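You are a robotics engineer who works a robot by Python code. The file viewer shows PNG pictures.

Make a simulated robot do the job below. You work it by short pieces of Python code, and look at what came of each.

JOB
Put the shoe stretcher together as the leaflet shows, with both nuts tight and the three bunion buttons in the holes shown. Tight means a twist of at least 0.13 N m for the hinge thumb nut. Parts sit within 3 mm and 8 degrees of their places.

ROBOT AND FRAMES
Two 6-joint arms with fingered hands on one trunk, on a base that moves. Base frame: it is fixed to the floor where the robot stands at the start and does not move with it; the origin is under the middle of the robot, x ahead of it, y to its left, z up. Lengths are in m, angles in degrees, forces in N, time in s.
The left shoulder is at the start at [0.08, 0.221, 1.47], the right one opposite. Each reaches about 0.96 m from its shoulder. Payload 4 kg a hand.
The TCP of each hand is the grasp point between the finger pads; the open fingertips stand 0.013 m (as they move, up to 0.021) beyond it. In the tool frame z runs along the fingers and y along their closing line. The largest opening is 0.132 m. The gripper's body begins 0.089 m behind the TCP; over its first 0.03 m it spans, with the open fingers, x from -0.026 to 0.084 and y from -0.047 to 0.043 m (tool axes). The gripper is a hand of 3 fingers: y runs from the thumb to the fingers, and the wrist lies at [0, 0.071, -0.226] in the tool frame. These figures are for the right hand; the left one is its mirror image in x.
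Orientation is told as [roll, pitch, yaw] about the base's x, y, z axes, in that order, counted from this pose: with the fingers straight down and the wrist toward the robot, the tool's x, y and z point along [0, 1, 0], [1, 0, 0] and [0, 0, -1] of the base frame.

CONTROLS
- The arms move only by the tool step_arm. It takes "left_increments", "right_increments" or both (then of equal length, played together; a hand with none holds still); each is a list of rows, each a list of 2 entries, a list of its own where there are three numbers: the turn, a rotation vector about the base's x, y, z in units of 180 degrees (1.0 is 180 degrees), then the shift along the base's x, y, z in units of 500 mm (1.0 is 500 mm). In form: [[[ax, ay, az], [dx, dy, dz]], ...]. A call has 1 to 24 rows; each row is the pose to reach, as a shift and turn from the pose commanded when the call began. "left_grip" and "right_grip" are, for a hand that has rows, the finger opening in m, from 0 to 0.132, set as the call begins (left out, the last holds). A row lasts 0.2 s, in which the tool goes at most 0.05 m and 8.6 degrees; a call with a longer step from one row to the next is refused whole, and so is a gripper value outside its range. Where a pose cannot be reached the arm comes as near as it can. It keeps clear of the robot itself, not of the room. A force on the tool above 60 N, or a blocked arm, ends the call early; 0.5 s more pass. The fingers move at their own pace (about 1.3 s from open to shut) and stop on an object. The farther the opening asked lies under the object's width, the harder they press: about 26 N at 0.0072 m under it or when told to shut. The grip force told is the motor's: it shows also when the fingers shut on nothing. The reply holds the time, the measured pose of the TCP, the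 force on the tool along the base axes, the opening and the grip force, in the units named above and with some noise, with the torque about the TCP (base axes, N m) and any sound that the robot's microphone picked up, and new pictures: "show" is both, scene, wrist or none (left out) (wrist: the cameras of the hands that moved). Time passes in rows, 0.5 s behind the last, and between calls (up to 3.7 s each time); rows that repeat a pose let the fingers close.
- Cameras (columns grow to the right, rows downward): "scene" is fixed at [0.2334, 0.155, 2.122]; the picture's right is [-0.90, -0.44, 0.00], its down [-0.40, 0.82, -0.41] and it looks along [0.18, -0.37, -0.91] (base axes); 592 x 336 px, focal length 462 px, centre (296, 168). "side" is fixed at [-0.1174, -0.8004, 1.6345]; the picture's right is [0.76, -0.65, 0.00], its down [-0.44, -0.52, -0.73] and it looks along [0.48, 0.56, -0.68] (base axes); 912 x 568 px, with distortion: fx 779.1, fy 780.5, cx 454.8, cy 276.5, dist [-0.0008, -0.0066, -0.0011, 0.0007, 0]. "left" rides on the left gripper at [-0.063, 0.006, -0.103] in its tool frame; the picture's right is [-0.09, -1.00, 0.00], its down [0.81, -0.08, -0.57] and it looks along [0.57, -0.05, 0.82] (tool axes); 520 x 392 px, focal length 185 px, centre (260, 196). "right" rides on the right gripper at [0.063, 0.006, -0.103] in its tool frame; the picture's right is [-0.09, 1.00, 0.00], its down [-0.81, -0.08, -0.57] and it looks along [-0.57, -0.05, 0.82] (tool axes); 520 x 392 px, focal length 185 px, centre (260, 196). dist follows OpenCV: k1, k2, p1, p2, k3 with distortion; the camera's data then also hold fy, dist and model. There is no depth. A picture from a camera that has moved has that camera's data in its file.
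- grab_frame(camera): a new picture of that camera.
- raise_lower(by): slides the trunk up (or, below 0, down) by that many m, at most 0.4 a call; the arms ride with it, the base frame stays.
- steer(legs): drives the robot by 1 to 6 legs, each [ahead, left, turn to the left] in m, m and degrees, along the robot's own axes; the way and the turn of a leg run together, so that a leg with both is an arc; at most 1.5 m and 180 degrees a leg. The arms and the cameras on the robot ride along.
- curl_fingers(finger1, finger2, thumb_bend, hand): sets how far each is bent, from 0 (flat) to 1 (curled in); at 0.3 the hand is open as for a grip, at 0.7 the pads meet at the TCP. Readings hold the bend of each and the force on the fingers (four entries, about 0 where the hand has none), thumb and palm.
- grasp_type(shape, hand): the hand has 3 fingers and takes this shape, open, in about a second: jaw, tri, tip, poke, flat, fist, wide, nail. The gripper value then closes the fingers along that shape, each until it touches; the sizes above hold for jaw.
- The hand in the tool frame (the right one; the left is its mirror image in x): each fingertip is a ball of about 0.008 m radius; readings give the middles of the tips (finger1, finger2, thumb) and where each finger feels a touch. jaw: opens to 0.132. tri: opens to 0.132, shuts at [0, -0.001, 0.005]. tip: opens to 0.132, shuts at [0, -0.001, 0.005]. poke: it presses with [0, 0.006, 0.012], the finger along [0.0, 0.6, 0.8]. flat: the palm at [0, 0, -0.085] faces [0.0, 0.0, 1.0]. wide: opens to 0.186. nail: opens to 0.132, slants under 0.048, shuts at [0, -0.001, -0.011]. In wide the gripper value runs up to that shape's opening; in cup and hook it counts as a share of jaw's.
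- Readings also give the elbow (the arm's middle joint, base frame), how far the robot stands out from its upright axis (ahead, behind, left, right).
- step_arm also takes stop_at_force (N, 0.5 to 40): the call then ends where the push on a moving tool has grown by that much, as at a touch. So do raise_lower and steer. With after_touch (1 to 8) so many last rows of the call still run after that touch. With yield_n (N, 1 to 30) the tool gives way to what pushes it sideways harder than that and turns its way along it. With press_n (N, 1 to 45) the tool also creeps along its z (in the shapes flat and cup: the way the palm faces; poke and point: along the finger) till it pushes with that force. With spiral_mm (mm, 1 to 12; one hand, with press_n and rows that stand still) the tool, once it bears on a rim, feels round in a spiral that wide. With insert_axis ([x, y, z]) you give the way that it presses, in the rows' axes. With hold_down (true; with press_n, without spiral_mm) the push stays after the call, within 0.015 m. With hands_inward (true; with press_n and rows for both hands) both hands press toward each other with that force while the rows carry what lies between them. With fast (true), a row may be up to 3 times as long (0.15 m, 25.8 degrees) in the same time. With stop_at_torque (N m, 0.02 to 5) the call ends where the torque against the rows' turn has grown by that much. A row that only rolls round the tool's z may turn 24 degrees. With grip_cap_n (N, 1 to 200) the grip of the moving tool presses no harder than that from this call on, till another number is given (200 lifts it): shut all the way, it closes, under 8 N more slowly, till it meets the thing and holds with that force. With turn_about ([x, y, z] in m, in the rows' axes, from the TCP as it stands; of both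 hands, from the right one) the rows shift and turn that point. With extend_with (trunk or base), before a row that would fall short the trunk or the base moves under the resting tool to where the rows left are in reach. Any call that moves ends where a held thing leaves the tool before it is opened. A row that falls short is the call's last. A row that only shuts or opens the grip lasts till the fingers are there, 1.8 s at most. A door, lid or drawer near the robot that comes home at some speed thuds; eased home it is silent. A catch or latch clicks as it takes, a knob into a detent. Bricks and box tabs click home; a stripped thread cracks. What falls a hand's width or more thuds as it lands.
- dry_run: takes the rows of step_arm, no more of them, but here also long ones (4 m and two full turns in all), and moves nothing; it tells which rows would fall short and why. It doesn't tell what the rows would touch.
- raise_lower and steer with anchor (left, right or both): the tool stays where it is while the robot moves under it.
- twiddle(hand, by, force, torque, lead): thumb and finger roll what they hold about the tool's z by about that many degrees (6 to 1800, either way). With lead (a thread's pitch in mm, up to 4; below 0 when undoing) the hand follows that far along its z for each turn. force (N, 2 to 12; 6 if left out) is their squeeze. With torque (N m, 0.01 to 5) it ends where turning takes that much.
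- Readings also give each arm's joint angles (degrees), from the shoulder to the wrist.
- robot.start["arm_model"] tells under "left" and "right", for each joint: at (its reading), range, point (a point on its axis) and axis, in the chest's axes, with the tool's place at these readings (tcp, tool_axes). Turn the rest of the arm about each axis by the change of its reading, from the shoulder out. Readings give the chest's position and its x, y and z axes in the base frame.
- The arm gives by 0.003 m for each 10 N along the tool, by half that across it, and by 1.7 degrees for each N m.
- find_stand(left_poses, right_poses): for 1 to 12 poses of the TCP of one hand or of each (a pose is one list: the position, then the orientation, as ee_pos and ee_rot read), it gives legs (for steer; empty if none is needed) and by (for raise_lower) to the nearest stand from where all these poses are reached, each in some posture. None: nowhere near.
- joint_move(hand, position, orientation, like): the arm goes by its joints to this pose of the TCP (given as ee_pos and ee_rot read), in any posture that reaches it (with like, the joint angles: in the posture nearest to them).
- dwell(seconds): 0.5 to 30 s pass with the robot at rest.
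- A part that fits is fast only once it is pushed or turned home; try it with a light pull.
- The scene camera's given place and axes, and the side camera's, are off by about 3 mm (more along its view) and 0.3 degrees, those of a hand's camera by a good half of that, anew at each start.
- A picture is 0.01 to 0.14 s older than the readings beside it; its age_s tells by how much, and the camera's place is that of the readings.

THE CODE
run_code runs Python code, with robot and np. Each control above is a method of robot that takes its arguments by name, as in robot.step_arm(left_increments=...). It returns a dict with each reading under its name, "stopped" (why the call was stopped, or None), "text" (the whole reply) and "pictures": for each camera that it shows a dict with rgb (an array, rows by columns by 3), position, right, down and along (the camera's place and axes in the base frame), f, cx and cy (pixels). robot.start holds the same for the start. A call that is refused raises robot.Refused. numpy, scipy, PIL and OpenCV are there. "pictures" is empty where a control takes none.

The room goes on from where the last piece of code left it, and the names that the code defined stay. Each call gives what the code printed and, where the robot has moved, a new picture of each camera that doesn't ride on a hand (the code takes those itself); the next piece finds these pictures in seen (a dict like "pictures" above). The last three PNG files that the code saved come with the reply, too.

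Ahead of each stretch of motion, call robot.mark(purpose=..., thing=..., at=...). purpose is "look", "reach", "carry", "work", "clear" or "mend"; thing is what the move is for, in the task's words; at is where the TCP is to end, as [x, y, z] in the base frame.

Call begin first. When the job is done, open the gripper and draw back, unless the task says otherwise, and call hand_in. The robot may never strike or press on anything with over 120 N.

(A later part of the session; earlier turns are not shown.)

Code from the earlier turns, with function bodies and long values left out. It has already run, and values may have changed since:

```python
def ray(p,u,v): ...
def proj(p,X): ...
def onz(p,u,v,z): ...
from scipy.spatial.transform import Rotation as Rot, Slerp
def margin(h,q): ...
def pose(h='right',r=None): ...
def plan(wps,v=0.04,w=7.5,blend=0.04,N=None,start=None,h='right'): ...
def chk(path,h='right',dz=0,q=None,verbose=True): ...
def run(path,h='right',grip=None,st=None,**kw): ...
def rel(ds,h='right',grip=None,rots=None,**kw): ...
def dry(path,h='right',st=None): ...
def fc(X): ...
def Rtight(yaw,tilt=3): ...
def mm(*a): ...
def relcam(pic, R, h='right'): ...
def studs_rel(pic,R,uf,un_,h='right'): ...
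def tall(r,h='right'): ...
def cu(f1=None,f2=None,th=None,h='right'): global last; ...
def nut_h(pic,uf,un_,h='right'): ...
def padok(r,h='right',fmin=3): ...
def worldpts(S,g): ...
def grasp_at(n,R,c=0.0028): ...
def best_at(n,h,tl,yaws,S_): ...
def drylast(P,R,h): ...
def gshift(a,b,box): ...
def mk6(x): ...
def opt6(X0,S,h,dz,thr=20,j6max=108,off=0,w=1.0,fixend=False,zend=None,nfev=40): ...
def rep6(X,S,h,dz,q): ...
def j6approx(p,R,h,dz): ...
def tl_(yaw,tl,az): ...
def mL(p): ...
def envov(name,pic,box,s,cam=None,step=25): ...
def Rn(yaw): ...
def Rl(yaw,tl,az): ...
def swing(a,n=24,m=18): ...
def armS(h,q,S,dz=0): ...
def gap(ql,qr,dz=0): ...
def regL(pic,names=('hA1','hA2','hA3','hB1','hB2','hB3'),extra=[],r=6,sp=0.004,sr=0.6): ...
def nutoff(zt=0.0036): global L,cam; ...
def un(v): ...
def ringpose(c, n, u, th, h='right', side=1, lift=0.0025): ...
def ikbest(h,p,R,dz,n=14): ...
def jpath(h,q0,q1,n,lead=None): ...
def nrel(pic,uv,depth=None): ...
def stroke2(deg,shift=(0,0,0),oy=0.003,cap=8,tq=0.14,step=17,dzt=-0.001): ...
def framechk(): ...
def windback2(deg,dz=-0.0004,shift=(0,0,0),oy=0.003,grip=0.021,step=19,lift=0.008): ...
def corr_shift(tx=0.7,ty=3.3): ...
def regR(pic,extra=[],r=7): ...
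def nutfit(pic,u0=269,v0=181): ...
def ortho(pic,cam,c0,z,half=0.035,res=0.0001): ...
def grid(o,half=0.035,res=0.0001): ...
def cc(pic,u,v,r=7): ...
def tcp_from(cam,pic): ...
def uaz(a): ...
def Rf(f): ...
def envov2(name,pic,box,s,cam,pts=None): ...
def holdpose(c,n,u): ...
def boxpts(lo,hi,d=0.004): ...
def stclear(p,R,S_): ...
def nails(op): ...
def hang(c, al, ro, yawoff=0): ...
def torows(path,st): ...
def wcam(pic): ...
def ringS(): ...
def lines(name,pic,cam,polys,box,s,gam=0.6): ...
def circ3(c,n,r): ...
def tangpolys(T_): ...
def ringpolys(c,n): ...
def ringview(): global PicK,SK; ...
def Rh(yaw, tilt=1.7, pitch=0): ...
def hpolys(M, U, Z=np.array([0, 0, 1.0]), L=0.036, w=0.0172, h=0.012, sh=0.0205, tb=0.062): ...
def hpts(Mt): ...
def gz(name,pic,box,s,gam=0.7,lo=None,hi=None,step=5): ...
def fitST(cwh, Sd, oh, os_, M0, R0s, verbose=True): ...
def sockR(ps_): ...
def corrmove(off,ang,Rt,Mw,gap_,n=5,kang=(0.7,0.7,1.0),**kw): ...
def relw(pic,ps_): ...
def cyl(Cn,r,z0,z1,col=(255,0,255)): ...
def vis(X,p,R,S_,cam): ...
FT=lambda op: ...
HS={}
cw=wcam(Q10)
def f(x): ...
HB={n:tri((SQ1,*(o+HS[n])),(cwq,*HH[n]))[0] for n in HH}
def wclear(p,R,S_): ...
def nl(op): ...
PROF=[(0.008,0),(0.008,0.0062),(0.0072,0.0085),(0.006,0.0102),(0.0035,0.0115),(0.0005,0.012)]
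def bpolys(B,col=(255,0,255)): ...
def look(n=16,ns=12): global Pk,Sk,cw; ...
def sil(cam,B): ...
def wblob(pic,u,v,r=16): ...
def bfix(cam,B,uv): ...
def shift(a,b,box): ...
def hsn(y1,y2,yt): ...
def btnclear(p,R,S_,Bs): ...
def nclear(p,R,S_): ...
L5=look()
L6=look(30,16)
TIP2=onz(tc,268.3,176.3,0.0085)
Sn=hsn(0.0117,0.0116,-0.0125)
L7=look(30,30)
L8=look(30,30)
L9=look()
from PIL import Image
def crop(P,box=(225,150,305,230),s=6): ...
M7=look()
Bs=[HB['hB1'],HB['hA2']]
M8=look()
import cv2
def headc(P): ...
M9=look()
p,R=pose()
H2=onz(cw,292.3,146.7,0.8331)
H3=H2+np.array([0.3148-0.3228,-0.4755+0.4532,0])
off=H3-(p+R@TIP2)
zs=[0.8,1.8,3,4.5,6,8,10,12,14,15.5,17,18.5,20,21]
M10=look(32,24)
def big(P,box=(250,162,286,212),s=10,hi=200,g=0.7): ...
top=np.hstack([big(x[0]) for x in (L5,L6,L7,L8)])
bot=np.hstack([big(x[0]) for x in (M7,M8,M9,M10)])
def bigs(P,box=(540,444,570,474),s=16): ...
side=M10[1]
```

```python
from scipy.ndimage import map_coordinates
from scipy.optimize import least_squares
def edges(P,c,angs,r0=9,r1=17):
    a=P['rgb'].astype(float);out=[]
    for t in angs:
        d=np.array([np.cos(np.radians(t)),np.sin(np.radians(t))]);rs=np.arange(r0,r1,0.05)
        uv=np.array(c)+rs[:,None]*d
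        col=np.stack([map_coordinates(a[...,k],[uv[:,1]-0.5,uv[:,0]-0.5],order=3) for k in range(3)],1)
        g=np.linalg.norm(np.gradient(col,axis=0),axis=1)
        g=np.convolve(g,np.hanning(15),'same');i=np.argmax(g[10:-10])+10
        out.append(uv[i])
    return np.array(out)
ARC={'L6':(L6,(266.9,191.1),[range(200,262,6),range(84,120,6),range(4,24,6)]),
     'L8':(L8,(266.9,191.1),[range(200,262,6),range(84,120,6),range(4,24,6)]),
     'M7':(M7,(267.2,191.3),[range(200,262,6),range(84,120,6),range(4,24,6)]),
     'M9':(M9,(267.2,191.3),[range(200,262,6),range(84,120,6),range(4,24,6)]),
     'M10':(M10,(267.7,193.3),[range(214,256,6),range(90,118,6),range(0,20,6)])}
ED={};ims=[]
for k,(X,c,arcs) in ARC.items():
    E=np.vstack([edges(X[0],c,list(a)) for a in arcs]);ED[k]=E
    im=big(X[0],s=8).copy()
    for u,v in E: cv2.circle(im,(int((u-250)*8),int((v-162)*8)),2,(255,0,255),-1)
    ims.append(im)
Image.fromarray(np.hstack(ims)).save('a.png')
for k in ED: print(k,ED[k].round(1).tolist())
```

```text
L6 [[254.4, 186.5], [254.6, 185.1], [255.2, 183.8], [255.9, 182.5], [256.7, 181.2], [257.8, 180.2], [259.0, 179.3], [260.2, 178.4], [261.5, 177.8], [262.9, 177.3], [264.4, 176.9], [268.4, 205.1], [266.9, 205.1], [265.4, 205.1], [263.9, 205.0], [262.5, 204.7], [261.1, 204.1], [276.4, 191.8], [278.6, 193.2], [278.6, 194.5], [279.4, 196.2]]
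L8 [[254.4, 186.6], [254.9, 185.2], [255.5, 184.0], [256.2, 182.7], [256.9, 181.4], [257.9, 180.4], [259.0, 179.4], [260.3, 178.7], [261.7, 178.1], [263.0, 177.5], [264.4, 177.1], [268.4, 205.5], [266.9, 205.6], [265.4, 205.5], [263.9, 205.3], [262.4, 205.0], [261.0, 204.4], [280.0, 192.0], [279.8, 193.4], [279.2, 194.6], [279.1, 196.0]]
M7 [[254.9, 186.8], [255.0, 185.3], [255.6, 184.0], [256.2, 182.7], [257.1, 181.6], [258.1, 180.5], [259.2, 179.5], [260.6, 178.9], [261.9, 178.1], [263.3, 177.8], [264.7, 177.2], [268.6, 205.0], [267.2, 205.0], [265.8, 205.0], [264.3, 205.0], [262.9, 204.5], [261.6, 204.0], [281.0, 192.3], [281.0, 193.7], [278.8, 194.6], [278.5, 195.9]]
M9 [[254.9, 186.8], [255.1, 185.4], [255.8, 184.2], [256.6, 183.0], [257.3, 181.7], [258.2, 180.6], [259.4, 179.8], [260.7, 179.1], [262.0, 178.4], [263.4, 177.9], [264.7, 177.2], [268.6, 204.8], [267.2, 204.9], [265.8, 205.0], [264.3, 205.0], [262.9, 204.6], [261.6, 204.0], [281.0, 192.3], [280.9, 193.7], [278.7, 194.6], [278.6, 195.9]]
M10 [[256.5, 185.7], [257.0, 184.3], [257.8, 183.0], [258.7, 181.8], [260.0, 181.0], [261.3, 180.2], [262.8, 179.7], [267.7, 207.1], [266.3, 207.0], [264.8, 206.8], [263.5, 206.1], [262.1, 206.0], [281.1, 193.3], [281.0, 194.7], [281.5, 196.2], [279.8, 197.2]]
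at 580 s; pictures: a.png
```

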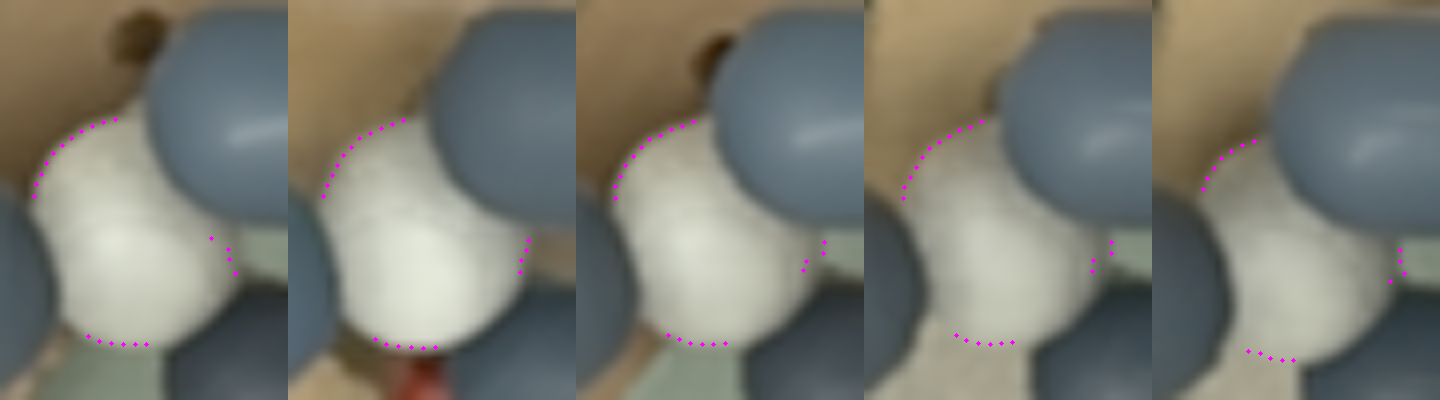

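```python
p,R=pose()
TIP3=TIP2+[0,0,-0.0022]
for yaw in (20,10,0,-10,-22,-30,60,80,95):
    out=[]
    for hgt in (0.003,-0.004,-0.008,-0.0135):
        Rq=Rtight(yaw,-4);pp=HB['hB3']+[0,0,hgt]-Rq@TIP3
        out.append((round(wclear(pp,Rq,Sn)),round(btnclear(pp,Rq,Sn,Bs))))
    Rq=Rtight(yaw,-4);pp=HB['hB3']+[0,0,0.003]-Rq@TIP3
    path=plan([(pp,Rq)],v=0.02,w=8)
    qs=chk(path,'right',0,None,verbose=False)
    print(yaw,out,'margin',round(min(margin('right',q) for q in qs)),np.round(qs[-1]).tolist())
Xs=Sn[:,:3];print(np.c_[Xs,Sn[:,3]][(Xs[:,2]+Sn[:,3])>-0.012].round(4))
```

```text
20 [(16, 16), (15, 12), (14, 11), (14, 10)] margin 19 [36.0, 7.0, 0.0, 63.0, -35.0, -96.0, -51.0]
10 [(17, 19), (17, 16), (17, 15), (17, 14)] margin 15 [37.0, 9.0, 0.0, 60.0, -31.0, -100.0, -44.0]
0 [(19, 22), (19, 19), (19, 16), (19, 13)] margin 11 [39.0, 10.0, 0.0, 58.0, -27.0, -104.0, -37.0]
-10 [(22, 21), (20, 16), (18, 13), (17, 9)] margin 9 [40.0, 12.0, 0.0, 56.0, -22.0, -106.0, -29.0]
-22 [(19, 19), (16, 13), (14, 10), (12, 6)] margin 6 [43.0, 13.0, 0.0, 54.0, -15.0, -109.0, -20.0]
-30 [(17, 18), (13, 13), (11, 9), (8, 5)] margin 5 [44.0, 14.0, 0.0, 53.0, -10.0, -110.0, -14.0]
60 [(9, 6), (5, -1), (4, -4), (4, -8)] margin 20 [34.0, -2.0, 0.0, 73.0, -46.0, -74.0, -79.0]
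80 [(6, 8), (-1, 2), (-3, -1), (-6, -4)] margin 20 [35.0, -7.0, 0.0, 78.0, -47.0, -59.0, -94.0]
95 [(6, 5), (-1, -1), (-5, -4), (-10, -8)] margin 21 [37.0, -9.0, 0.0, 80.0, -44.0, -48.0, -108.0]
[[ 0.012   0.0117 -0.011   0.008 ]
 [ 0.012   0.0171 -0.0128  0.0085]
 [ 0.012   0.0225 -0.0146  0.009 ]
 [ 0.012   0.0279 -0.0164  0.0095]
 [ 0.012   0.0333 -0.0182  0.01  ]
 [ 0.012   0.0387 -0.02    0.0105]
 [ 0.012   0.0387 -0.02    0.0105]
 [ 0.0075  0.0057 -0.003   0.0003]
 [ 0.012   0.0057 -0.003   0.0003]
 [ 0.0165  0.0057 -0.003   0.0003]
 [-0.012   0.0116 -0.011   0.008 ]
 [-0.012   0.017  -0.0128  0.0085]
 [-0.012   0.0224 -0.0146  0.009 ]
 [-0.012   0.0278 -0.0164  0.0095]
 [-0.012   0.0332 -0.0182  0.01  ]
 [-0.012   0.0386 -0.02    0.0105]
 [-0.012   0.0386 -0.02    0.0105]
 [-0.0165  0.0056 -0.003   0.0003]
 [-0.012   0.0056 -0.003   0.0003]
 [-0.0075  0.0056 -0.003   0.0003]
 [ 0.     -0.0125 -0.012   0.008 ]
 [ 0.     -0.0169 -0.0154  0.0087]
 [ 0.     -0.0213 -0.0188  0.0094]
 [-0.0045 -0.0105 -0.002   0.0003]
 [ 0.     -0.0105 -0.002   0.0003]
 [ 0.0045 -0.0105 -0.002   0.0003]]
at 580 s; pictures: none, as the robot has not moved
```

```python
p,R=pose()
tip=p+R@TIP3
Rq=Rot.from_euler('z',-42,degrees=True).as_matrix()@R
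path=[(p+[0,0,0.0015],R),(p+[0,0,0.003],R)]
for a in (3,9,16,23,30,36,40,42):
    Ra=Rot.from_euler('z',-a,degrees=True).as_matrix()@R
    path.append((tip+[0,0,0.0035]-Ra@TIP3,Ra))
d=dry(path);print(d);assert 'every row' in d
robot.mark(purpose='mend',thing='bunion button',at=path[-1][0].round(4).tolist())
run(path)
M11=look(24,24)
gz('b.png',M11[0],(235,135,310,215),11)
gz('c.png',M11[1],(532,444,572,484),20,gam=0.8)
print(pose())
```

```text
every row is in reach
t 583.0 stopped None
  ee_pos [0.3111, -0.4745, 0.8439];  ee_rot [-0.1, 4.1, -22.3];  force [-0.7, -0.4, -0.3];  moment [-0.03, 0.01, 0.01];  gripper_width 0.0049;  grasp_force 4.2;  finger forces [0.7, 2.3, 0.1, 0.0, 1.9, 0.1];  fingertips [[0.012, 0.0098, -0.0111], [-0.0115, 0.0101, -0.0111], [-0.0001, -0.0096, -0.0124]];  joint angles [42.6, 12.7, 0.0, 55.1, -14.8, -109.3, -19.9]; chest [0.0036, -0.0006, 1.5868]
  | right_touch: [[0.007, 0.0065, -0.0092], [-0.0065, 0.0053, -0.0072], [0.0, -0.0045, -0.0113]]
  | right joints allow a turn about the tool's z of: [200.0, -150.0]
(array([ 0.3111, -0.4745,  0.8439]), array([[ 0.3793,  0.9228, -0.0668],
       [ 0.9253, -0.3785,  0.0255],
       [-0.0017, -0.0715, -0.9974]]))
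at 583 s; pictures: scene, side, b.png, c.png
```

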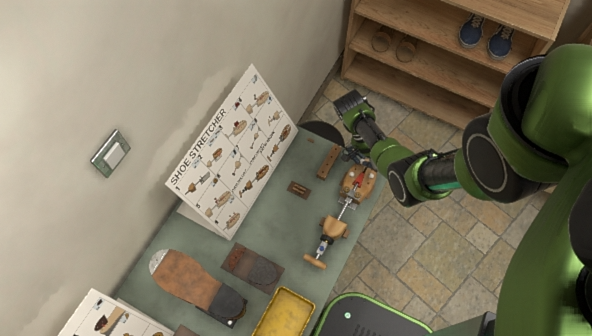

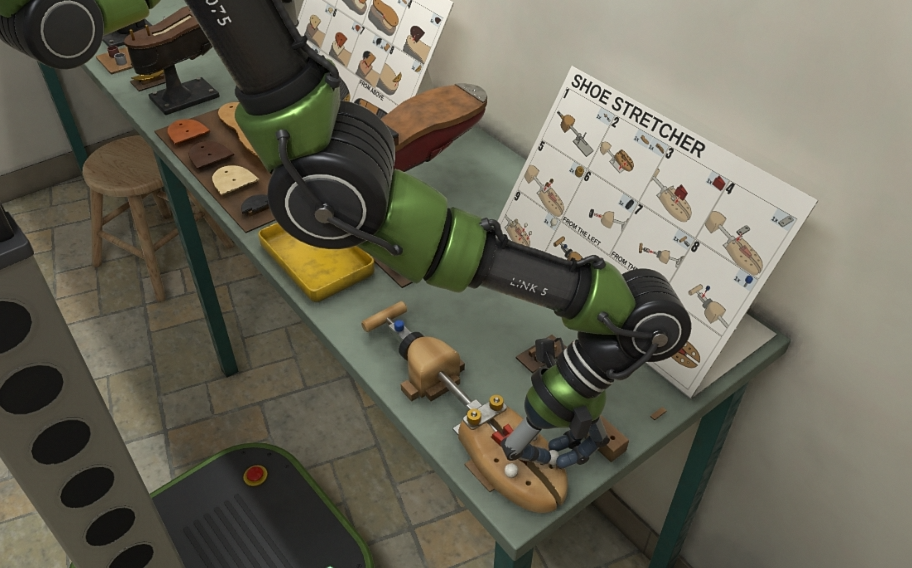

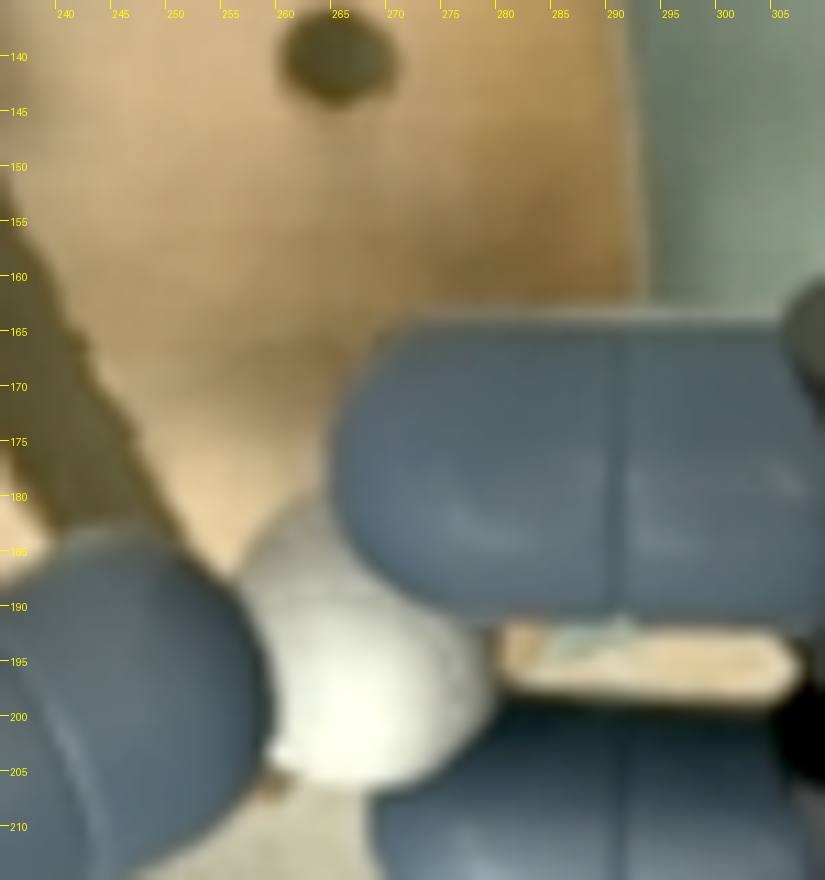

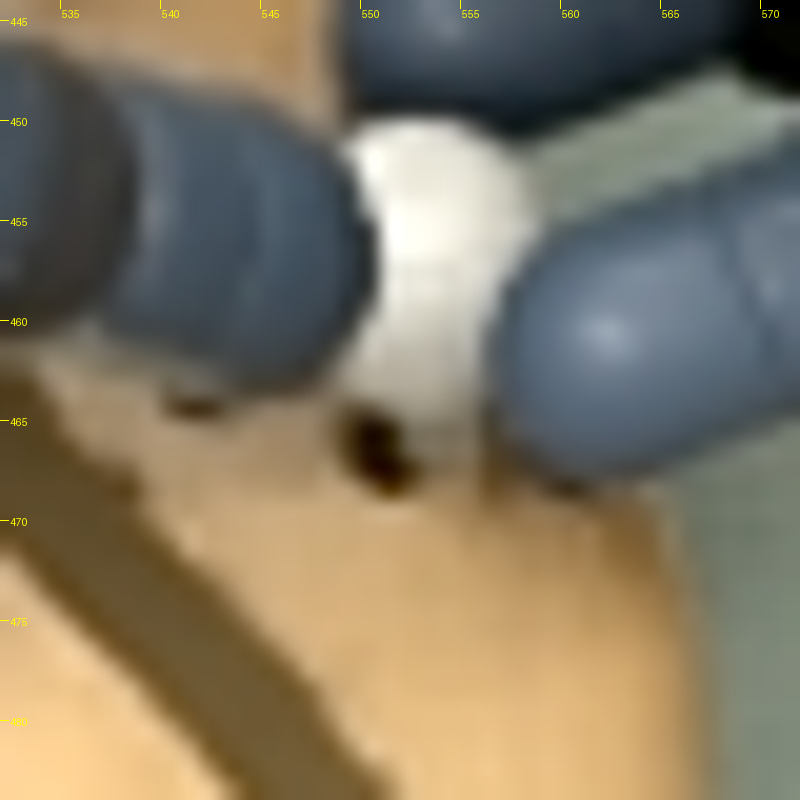

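```python
def rayd(cam,uv): o_,d_=ray(cam,*uv);return np.array(o_),np.array(d_)/np.linalg.norm(d_)
def tri2(rs):
    A=np.zeros((3,3));b=np.zeros(3)
    for o_,d_ in rs: M=np.eye(3)-np.outer(d_,d_);A+=M;b+=M@o_
    X=np.linalg.solve(A,b);return X,[round(np.linalg.norm(np.cross(X-o_,d_))*1e3,2) for o_,d_ in rs]
def headC(X,hpx,spx,refname,refpx,holename):
    c=X[3];side=X[1]
    # hand cam: shift so that the reference hole lies where it is known; side cam: px offset at the target hole
    dH=HB[refname]-onz(c,*refpx,HB[refname][2])
    oh,dh=rayd(c,hpx);oh=oh+dH
    ds=proj(side,HB[holename])-np.array(HS[holename])
    C,res=tri2([(oh,dh),rayd(side,np.array(spx)+ds)])
    return C,res,dH,ds
C,res,dH,ds=headC(M11,(267.6,193.1),(552.7,457.0),'hB2',(265.7,140.4),'hB3')
print('C-hole',((C-HB['hB3'])*1e3).round(1),res,(dH*1e3).round(1),ds)
p,R=pose(); print('C tool',(R.T@(C-dH-p)*1e3).round(1))
os_,dsd=rayd(M11[1],np.array([554.2,466.9])+ds)
for h in (1,2,3,4,5,6):
    T=os_+dsd*((HB['hB3'][2]+h*1e-3-os_[2])/dsd[2]);v=T-C
    print(h,((T-HB['hB3'])*1e3).round(1),'len',round(np.linalg.norm(v)*1e3,1),'tilt',round(np.degrees(np.arccos(-v[2]/np.linalg.norm(v))),1),'tool',(R.T@(T-dH-p)*1e3).round(1),'hand px',proj(M11[3],T-dH).round(1))
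# the same for the second button before it went in
gz('a.png',L8[0],(225,150,305,230),10)
gz('b.png',M11[1],(545,458,561,474),50,gam=0.8,step=1)
print(M11[1]['rgb'][462:471,547:560,2])
```

```text
C-hole [-0.8 -0.4 21.2] [np.float64(0.17), np.float64(0.17)] [-0.1 -0.3  0. ] [1.3657 0.7515]
C tool [ -0.5   2.6 -10.4]
1 [ 1.6 -2.8  1. ] len 20.5 tilt 9.5 tool [-1.7  7.1  9.5] hand px [273.1 177.8]
2 [ 1.  -3.2  2. ] len 19.5 tilt 9.9 tool [-2.3  6.7  8.5] hand px [272.6 179.2]
3 [ 0.5 -3.6  3. ] len 18.5 tilt 10.7 tool [-2.9  6.3  7.6] hand px [272.1 180.7]
4 [-0. -4.  4.] len 17.6 tilt 12.1 tool [-3.5  5.8  6.6] hand px [271.6 182.2]
5 [-0.6 -4.4  5. ] len 16.7 tilt 13.9 tool [-4.1  5.4  5.6] hand px [271.1 183.8]
6 [-1.1 -4.8  6. ] len 15.8 tilt 16.2 tool [-4.6  5.   4.7] hand px [270.6 185.3]
[[ 32  50  84 100  99 100 102  95  89  61  59  69  76]
 [ 41  55  71  87  91  93  92  83  75  57  56  66  73]
 [ 61  52  36  36  58  77  78  70  60  39  51  61  67]
 [ 62  44  20   3  15  52  57  54  53  32  46  56  62]
 [ 60  48  19   2  10  43  56  54  54  30  31  39  51]
 [ 60  65  32   2   0  17  41  47  47  26  27  29  36]
 [ 67  74  71  42  14  31  51  55  49  28  33  39  28]
 [ 77  77  75  78  79  75  63  57  51  40  42  49  48]
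 [ 76  76  74  76  75  72  68  64  54  53  49  48  49]]
at 583 s; pictures: a.png, b.png
```

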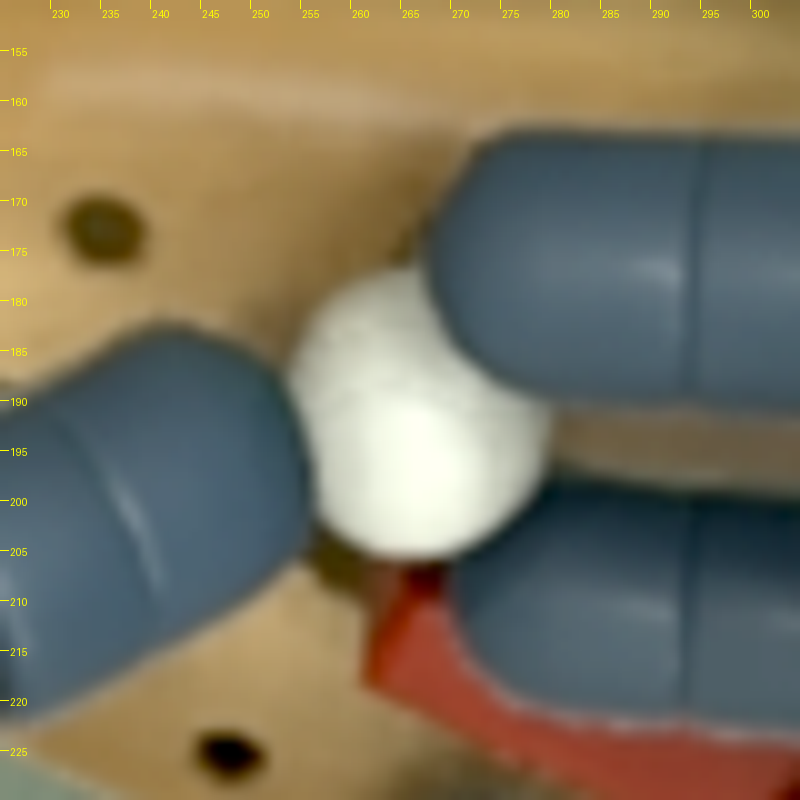

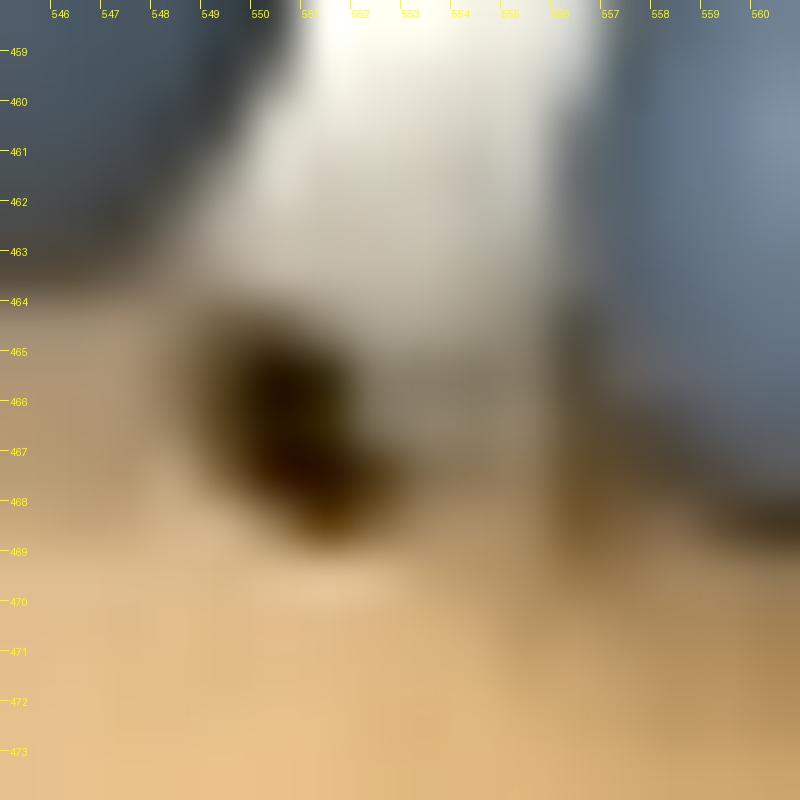

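```python
from scipy.ndimage import gaussian_filter
from scipy.optimize import minimize
def regions(box,hole,headc_,tip,rp=1.95,ss=8,pegdir=None):
    us=box[0]+(np.arange((box[2]-box[0])*ss)+.5)/ss;vs=box[1]+(np.arange((box[3]-box[1])*ss)+.5)/ss
    U,V=np.meshgrid(us,vs)
    sm=lambda d:np.clip(0.5-d*ss,0,1)
    H=sm((np.hypot((U-hole[0])/2.6,(V-hole[1])/2.15)-1)*2.3)
    Hd=sm((np.hypot((U-headc_[0])/6.7,(V-headc_[1])/5.6)-1)*6)
    a=np.array(tip)-np.array(headc_);t=np.clip(((U-headc_[0])*a[0]+(V-headc_[1])*a[1])/(a@a),0,1)
    Pg=sm((np.hypot((U-headc_[0]-t*a[0])/rp,(V-headc_[1]-t*a[1])/(rp*0.84))-1)*rp)
    Pg=Pg*(1-Hd);H=H*(1-Pg)*(1-Hd);W=1-Hd-Pg-H
    return U,V,[W,H,Hd,Pg]
def fitpeg(S,box,hole,head0,tip0,maskf=None,sig=0.42,fixr=None,show=None):
    I=(S['rgb'][box[1]:box[3],box[0]:box[2]].astype(float)/255)
    ss=8;m=np.ones(I.shape[:2],bool)
    uu,vv=np.meshgrid(np.arange(box[0],box[2])+.5,np.arange(box[1],box[3])+.5)
    if maskf: m=maskf(uu,vv)
    dn=lambda A:gaussian_filter(A,sig*ss,mode='nearest').reshape(I.shape[0],ss,I.shape[1],ss).mean((1,3))
    def model(x):
        U,V,(W,H,Hd,Pg)=regions(box,hole,(head0[0],x[2]),x[:2],fixr or x[3])
        u=(U-hole[0])/5;v=(V-hole[1])/5
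        Bm=np.stack([dn(b) for b in (W,W*u,W*v,H,Hd,Hd*u,Hd*v,Pg)],-1)
        co=np.linalg.lstsq(Bm[m],I[m],rcond=None)[0];return Bm@co,co
    f=lambda x:((model(x)[0]-I)[m]*[1,1,1.6]).ravel()
    r=least_squares(f,[tip0[0],tip0[1],head0[1],1.9],diff_step=None,x_scale=1,jac='3-point',method='trf',max_nfev=40) if False else minimize(lambda x:(f(x)**2).sum(),[tip0[0],tip0[1],head0[1],1.9],method='Nelder-Mead',options=dict(initial_simplex=np.array([tip0[0],tip0[1],head0[1],1.9])+np.vstack([np.zeros(4),np.eye(4)*0.35]),xatol=0.01,fatol=1e-6))
    M,co=model(r.x)
    if show:
        im=np.hstack([I,M*m[...,None],0.5+(M-I)*m[...,None]*3]);Image.fromarray((255*np.clip(im*1.4,0,1)).astype(np.uint8)).resize((im.shape[1]*36,im.shape[0]*36),Image.NEAREST).save(show)
    return r.x.round(2),round(np.sqrt(r.fun/m.sum()/3)*255,1),(co[[0,3,4,7]]*255).round()
print(fitpeg(M11[1],(547,463,557,471),HS['hB3'],(552.7,459.4),(554,466),lambda u,v:(u<556.4)|(v>467),show='a.png'))
print(fitpeg(L8[1],(506,469,517,478),HS['hA2'],(512.3,465.8),(510.4,471.2),lambda u,v:((u>508)&(u<515))|(v>474),show='b.png'))
print(L8[1]['rgb'][468:477,506:517,2])
```

```text
(array([554.2 , 465.97, 458.75,   2.18]), np.float64(7.6), array([[ 82.,  68.,  49.],
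       [ 28.,  19.,   4.],
       [245., 258., 244.],
       [ 76.,  69.,  56.]]))
(array([510.99, 470.83, 465.29,   2.53]), np.float64(7.2), array([[ 52.,  41.,  26.],
       [ 23.,  15.,   2.],
       [158., 152., 136.],
       [ 79.,  75.,  66.]]))
[[ 47  36  75 112 126 113 110 107 100  98  76]
 [ 45  40  68 103 110 110 110 106  97  82  66]
 [ 39  26  50  93  93  95  97  90  76  59  53]
 [ 29  15  25  79  65  61  62  55  40  32  29]
 [ 22  19  11  47  51  45  23  27  22  24  27]
 [ 23  22   6   6  13  12   5  33  28  30  28]
 [ 23  20  22   9   5   4  10  37  31  29  33]
 [ 30  28  37  33  23  20  33  43  29  31  37]
 [ 35  32  38  42  44  43  44  44  36  39  42]]
at 583 s; pictures: a.png, b.png
```

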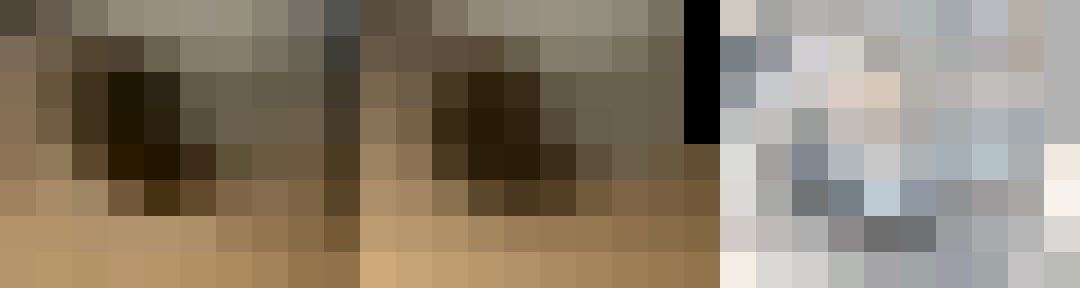

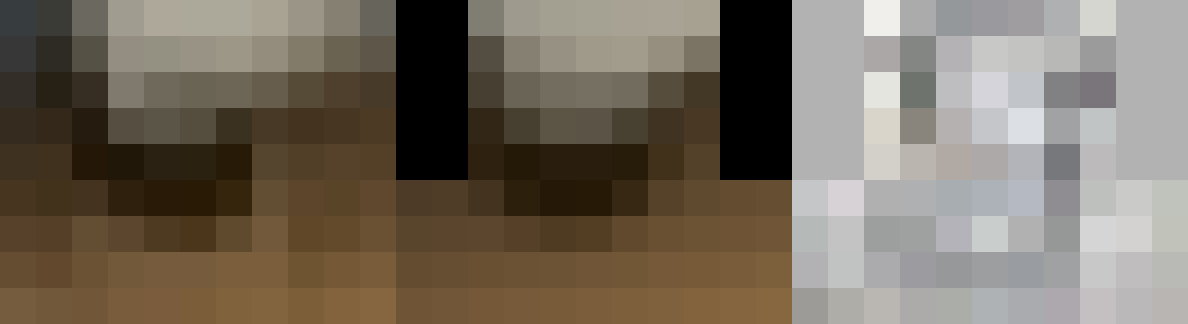

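```python
C,res,dH,ds=headC(M11,(267.6,193.1),(552.7,457.35),'hB2',(265.7,140.4),'hB3')
os_,dsd=rayd(M11[1],np.array([554.15,466.0])+ds)
T=os_+dsd*((HB['hB3'][2]+0.005-os_[2])/dsd[2])
ax=(T-C)/np.linalg.norm(T-C)
print('C',((C-HB['hB3'])*1e3).round(1),'T',((T-HB['hB3'])*1e3).round(1),'lean',np.degrees(np.arccos(-ax[2])).round(1))
p,R=pose()
TIP4=R.T@(T-dH-p);AX4=R.T@ax;print(TIP4*1e3,AX4)
k=np.cross(ax,[0,0,-1]);k/=np.linalg.norm(k)
oh,rdir=rayd(M11[1],np.array(HS['hB3'])+ds);print('ray',rdir)
Tg=HB['hB3']-rdir*(0.0028/-rdir[2])
path=[]
for f in (0.15,0.45,0.8,1.0):
    Ra=Rot.from_rotvec(k*np.radians(9*f)).as_matrix()@R
    path.append((T+(Tg-T)*f-dH-Ra@TIP4,Ra))
qs=chk(path,'right',0,None,verbose=False);print([round(margin('right',q)) for q in qs],np.round(qs[-1]))
pe,Re=path[-1]
for dz in (0,-0.006,-0.010,-0.013):
    pp=pe+[0.001,0.001,dz];Xs=Sn[:,:3]@Re.T+pp
    print(dz,round(wclear(pp,Re,Sn)),round(btnclear(pp,Re,Sn,Bs)),'lowest',((Xs[:,2]-Sn[:,3]).min()-0.8329)*1e3)
print(dry(path),(pe-p)*1e3)
```

```text
C [-0.9 -0.6 20.8] T [ 0.3 -3.5  5. ] lean 11.2
[-2.8957  5.8718  5.5996] [-0.1365  0.2054  0.9691]
ray [ 0.447   0.3354 -0.8293]
[6, 5, 5, 6] [  44.   22.    0.   39.  -14. -109.  -23.]
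0 18 21 lowest 8.994819044790713
-0.006 16 17 lowest 2.9948190447907086
-0.01 15 14 lowest -1.005180955209295
-0.013 14 12 lowest -4.005180955209298
every row is in reach [-1.4054  1.4017 -1.3516]
at 583 s; pictures: scene, side
```

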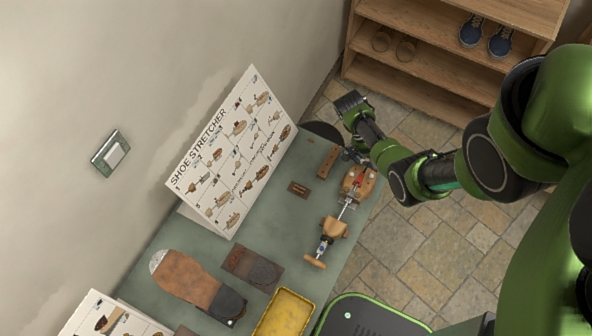

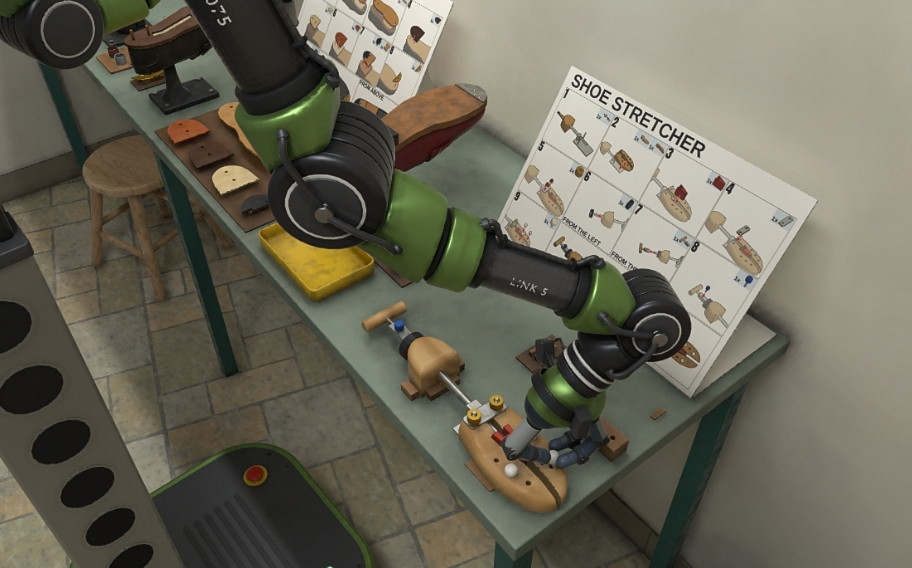

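```python
robot.mark(purpose='mend',thing='bunion button',at=pe.round(4).tolist())
run(path)
M12=look(24,32)
gz('b.png',M12[0],(235,135,310,215),11)
gz('c.png',M12[1],(538,448,566,476),28,gam=0.8,step=2)
print(M12[1]['rgb'][462:471,546:559,2])
print(pose())
```

```text
t 584.2 stopped None
  ee_pos [0.3105, -0.4719, 0.8427];  ee_rot [6.5, 9.9, -21.6];  force [0.8, -0.2, -0.5];  moment [-0.03, 0.02, -0.01];  gripper_width 0.0049;  grasp_force 4.2;  finger forces [0.8, 2.2, 0.0, 0.0, 1.8, 0.0];  fingertips [[0.012, 0.0098, -0.0111], [-0.0115, 0.0101, -0.0111], [-0.0001, -0.0096, -0.0124]];  joint angles [44.5, 20.2, 0.0, 41.5, -13.4, -110.2, -23.8]; chest [0.0039, -0.0005, 1.5874]
  | right_touch: [[0.0075, 0.0056, -0.0106], [-0.0071, 0.0063, -0.0072], [0.0, -0.0045, -0.011]]
  | right joints allow a turn about the tool's z of: [200.0, -140.0]
[[ 35  41  77 103 105 100  95  94  75  50  62  71  80]
 [ 36  55  82  96  97  94  91  85  63  52  62  70  76]
 [ 53  62  73  77  83  83  80  70  59  52  61  68  72]
 [ 59  57  61  53  58  58  53  35  38  53  59  65  69]
 [ 62  57  58  44  37  38  29  11  21  47  53  59  63]
 [ 61  58  64  35  17  17   7  14  38  34  55  52  57]
 [ 63  62  66  60  33  10  31  42  48  43  27  40  48]
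 [ 69  68  67  67  66  61  59  53  49  54  36  31  34]
 [ 71  70  69  65  64  61  58  55  57  55  58  43  36]]
(array([ 0.3105, -0.4719,  0.8427]), array([[ 0.3839,  0.9159, -0.1172],
       [ 0.9166, -0.3626,  0.1681],
       [ 0.1115, -0.1719, -0.9788]]))
at 584 s; pictures: scene, side, b.png, c.png
```

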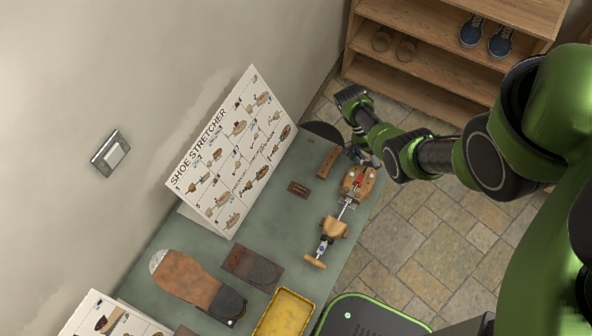

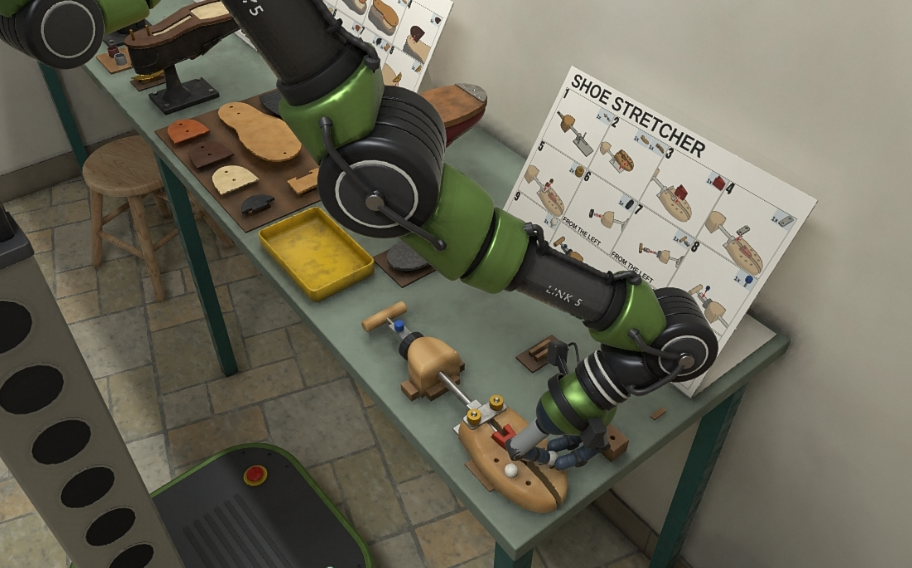

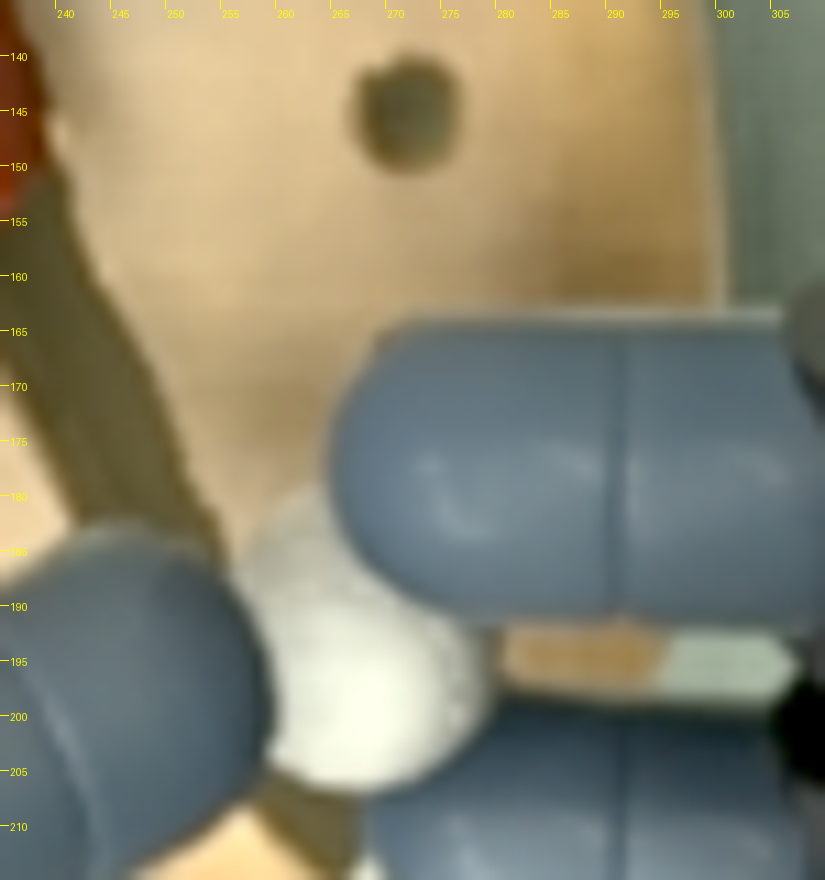

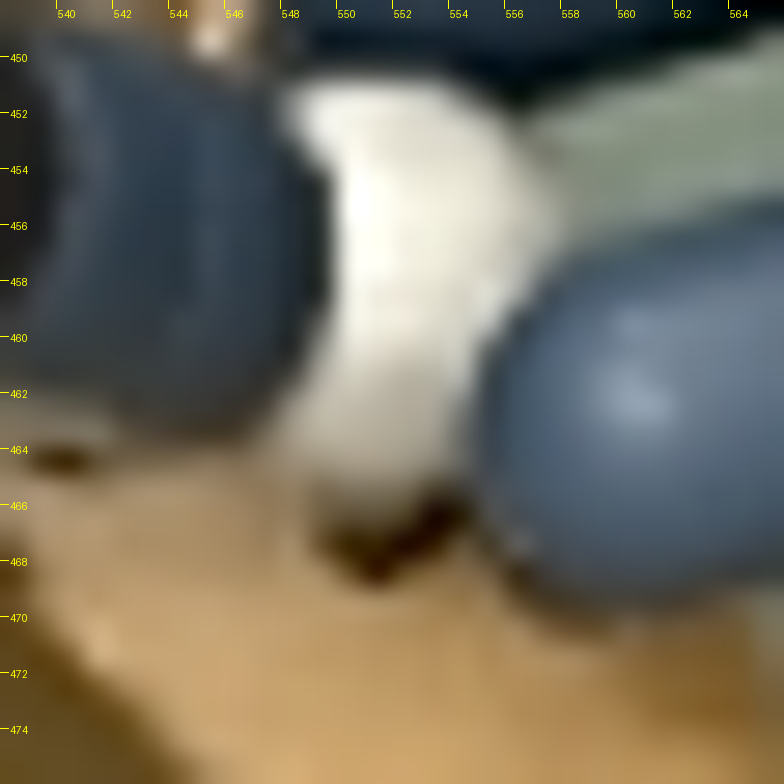

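```python
for fr in (None,2.05):
    print(fitpeg(M12[1],(546,463,556,471),HS['hB3'],(551.3,460),(550.8,465.4),lambda u,v:((u<554.6)&((u>548)|(v>465)))|(v>469),show='a.png',fixr=fr))
C2,res,dH2,ds=headC(M12,(267.6,193.1),(551.3,458.3),'hB2',(272.0,145.3),'hB3')
p,R=pose()
print('C',((C2-HB['hB3'])*1e3).round(1),res,dH2*1e3,'tool',(R.T@(C2-dH2-p)*1e3).round(1))
T2=p+dH2+R@TIP4;print('T by hand',((T2-HB['hB3'])*1e3).round(1),proj(M12[1],T2)-ds,'axis',R@AX4)
```

```text
(array([549.66, 462.2 , 458.73,   5.5 ]), np.float64(6.0), array([[ 73.,  63.,  50.],
       [ 31.,  22.,   8.],
       [330., 340., 328.],
       [ 81.,  73.,  59.]]))
(array([550.95, 465.49, 458.94,   2.61]), np.float64(6.5), array([[ 79.,  68.,  54.],
       [ 28.,  18.,   4.],
       [280., 271., 250.],
       [ 72.,  65.,  52.]]))
C [-2.   0.7 18.4] [np.float64(0.08), np.float64(0.08)] [-0.9944  0.2681  0.    ] tool [-1.2  2.8 -9.5]
T by hand [-1.6  0.6  3. ] [550.4589 465.649 ] axis [ 0.0222 -0.0367 -0.9991]
at 584 s; pictures: a.png
```

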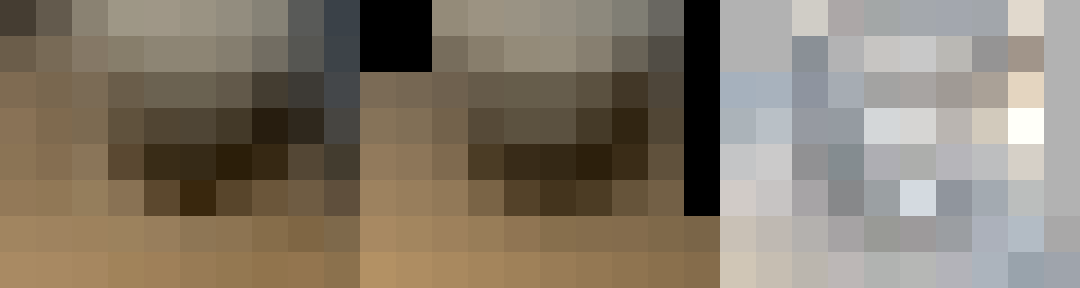

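```python
p,R=pose()
d=np.array([1.2,-0.75,-1.3])*1e-3
robot.mark(purpose='carry',thing='bunion button',at=(p+d).round(4).tolist())
rel([d*[0.7,0.7,0.4],d])
M13=look(24,32)
gz('b.png',M13[0],(235,135,310,215),11)
gz('c.png',M13[1],(538,448,566,476),28,gam=0.8,step=2)
print(M13[1]['rgb'][462:471,546:559,2])
print(pose())
```

```text
t 585.0 stopped None
  ee_pos [0.3119, -0.4737, 0.8398];  ee_rot [6.4, 9.9, -21.6];  force [-0.6, -0.6, -0.6];  moment [0.01, 0.0, 0.03];  gripper_width 0.0049;  grasp_force 4.1;  finger forces [0.7, 2.2, 0.0, 0.0, 1.8, 0.1];  fingertips [[0.012, 0.0098, -0.0111], [-0.0115, 0.0101, -0.0111], [-0.0001, -0.0096, -0.0124]];  joint angles [44.4, 21.0, 0.0, 39.8, -13.3, -109.4, -23.5]; chest [0.0037, -0.0002, 1.5874]
  | right_touch: [[0.0071, 0.0063, -0.0093], [-0.0071, 0.0058, -0.0073], [0.0005, -0.0048, -0.0105]]
  | right joints allow a turn about the tool's z of: [200.0, -140.0]
[[ 39  36  32  52  99 104  94  90  89  95  50  57  68]
 [ 33  30  42  83  99  95  92  88  85  79  46  59  67]
 [ 35  41  59  79  87  83  83  80  73  68  47  58  65]
 [ 63  64  51  43  58  66  72  68  55  53  47  58  65]
 [ 67  64  52  29  37  42  43  40  25  33  41  53  60]
 [ 64  63  63  31  21  27  27  30  32  33  33  43  52]
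 [ 66  62  66  60  34  12  31  44  45  29  35  37  46]
 [ 69  66  67  65  66  66  62  54  47  38  55  42  39]
 [ 69  68  70  68  68  65  61  55  56  56  55  49  34]]
(array([ 0.3119, -0.4737,  0.8398]), array([[ 0.3836,  0.9159, -0.1178],
       [ 0.9169, -0.3626,  0.1665],
       [ 0.1098, -0.1719, -0.979 ]]))
at 585 s; pictures: scene, side, b.png, c.png
```

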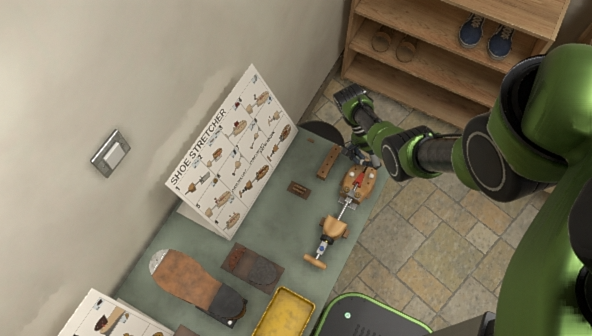

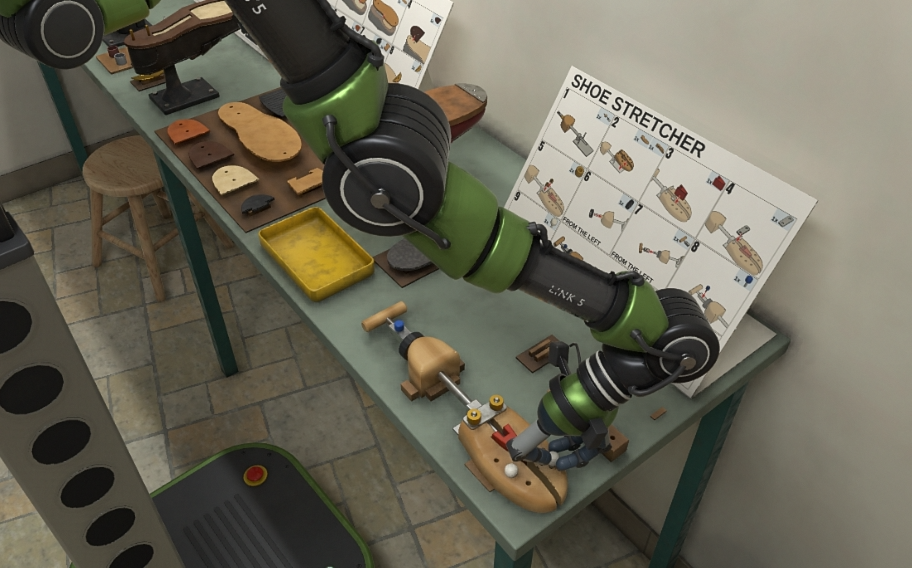

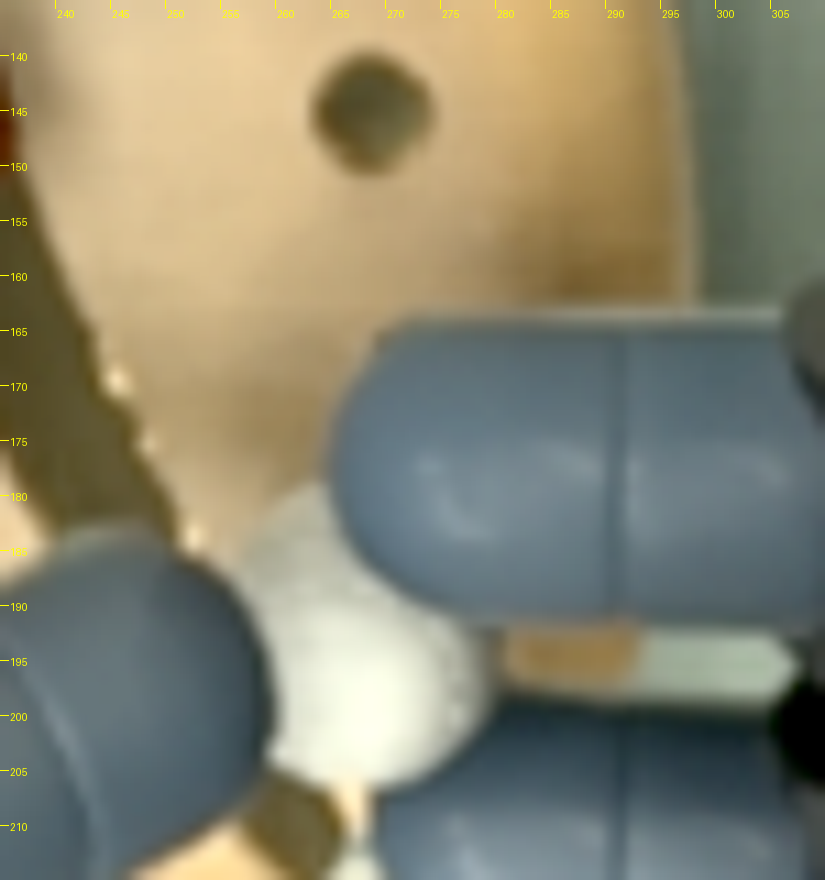

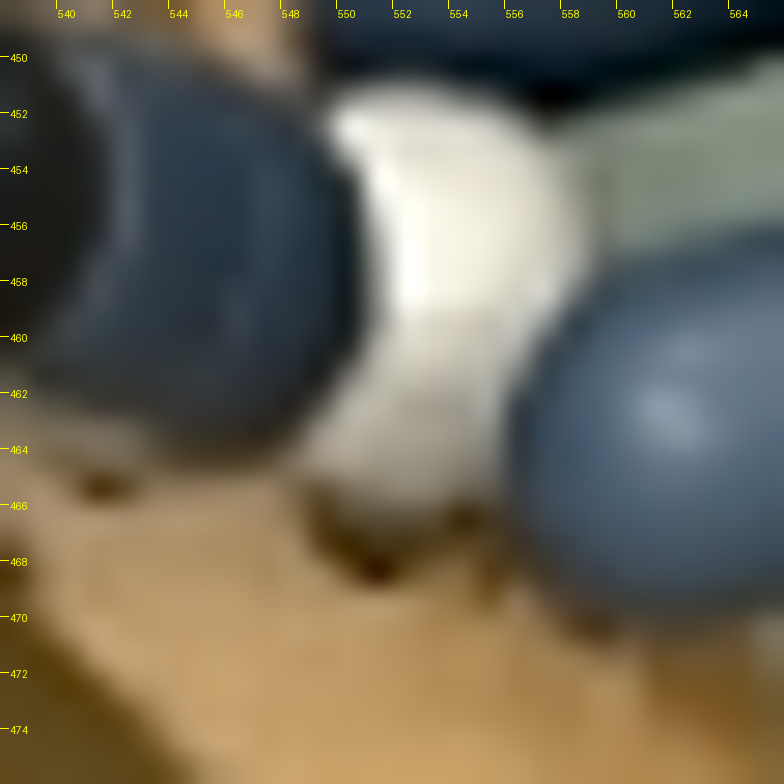

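```python
def reg(A,B,box):
    a=A['rgb'].astype(float).mean(2);b=B['rgb'].astype(float).mean(2)
    U,V=np.meshgrid(np.arange(box[0],box[2]),np.arange(box[1],box[3]))
    f=lambda x:(map_coordinates(b[box[1]-8:box[3]+8,box[0]-8:box[2]+8],[V-box[1]+8+x[1],U-box[0]+8+x[0]],order=3)*x[2]-a[V,U]).ravel()
    return least_squares(f,[1.0,0.5,1]).x.round(2)
sh=reg(M12[1],M13[1],(544,451,557,463));print('shift',sh)
C3,res,dH3,ds=headC(M13,(267.6,193.1),(551.3+sh[0],458.3+sh[1]),'hB2',(268.6,145.4),'hB3')
p,R=pose()
print('C',((C3-HB['hB3'])*1e3).round(1),res,dH3*1e3,'tool',(R.T@(C3-dH3-p)*1e3).round(1))
print(fitpeg(M13[1],(547,464,556,471),HS['hB3'],(552.8,460.6),(552.2,466),lambda u,v:((u<555.6)&((u>549)|(v>465)))|(v>469),show='a.png',fixr=2.05))
```

```text
shift [1.38 0.49 1.02]
C [-0.3 -0.1 16.7] [np.float64(0.08), np.float64(0.08)] [-1.1104  0.7603  0.    ] tool [ -0.5   2.8 -10.5]
(array([551.85, 465.92, 460.06,   2.59]), np.float64(6.2), array([[ 75.,  63.,  48.],
       [ 38.,  27.,  11.],
       [131., 125., 114.],
       [ 59.,  53.,  42.]]))
at 585 s; pictures: a.png
```

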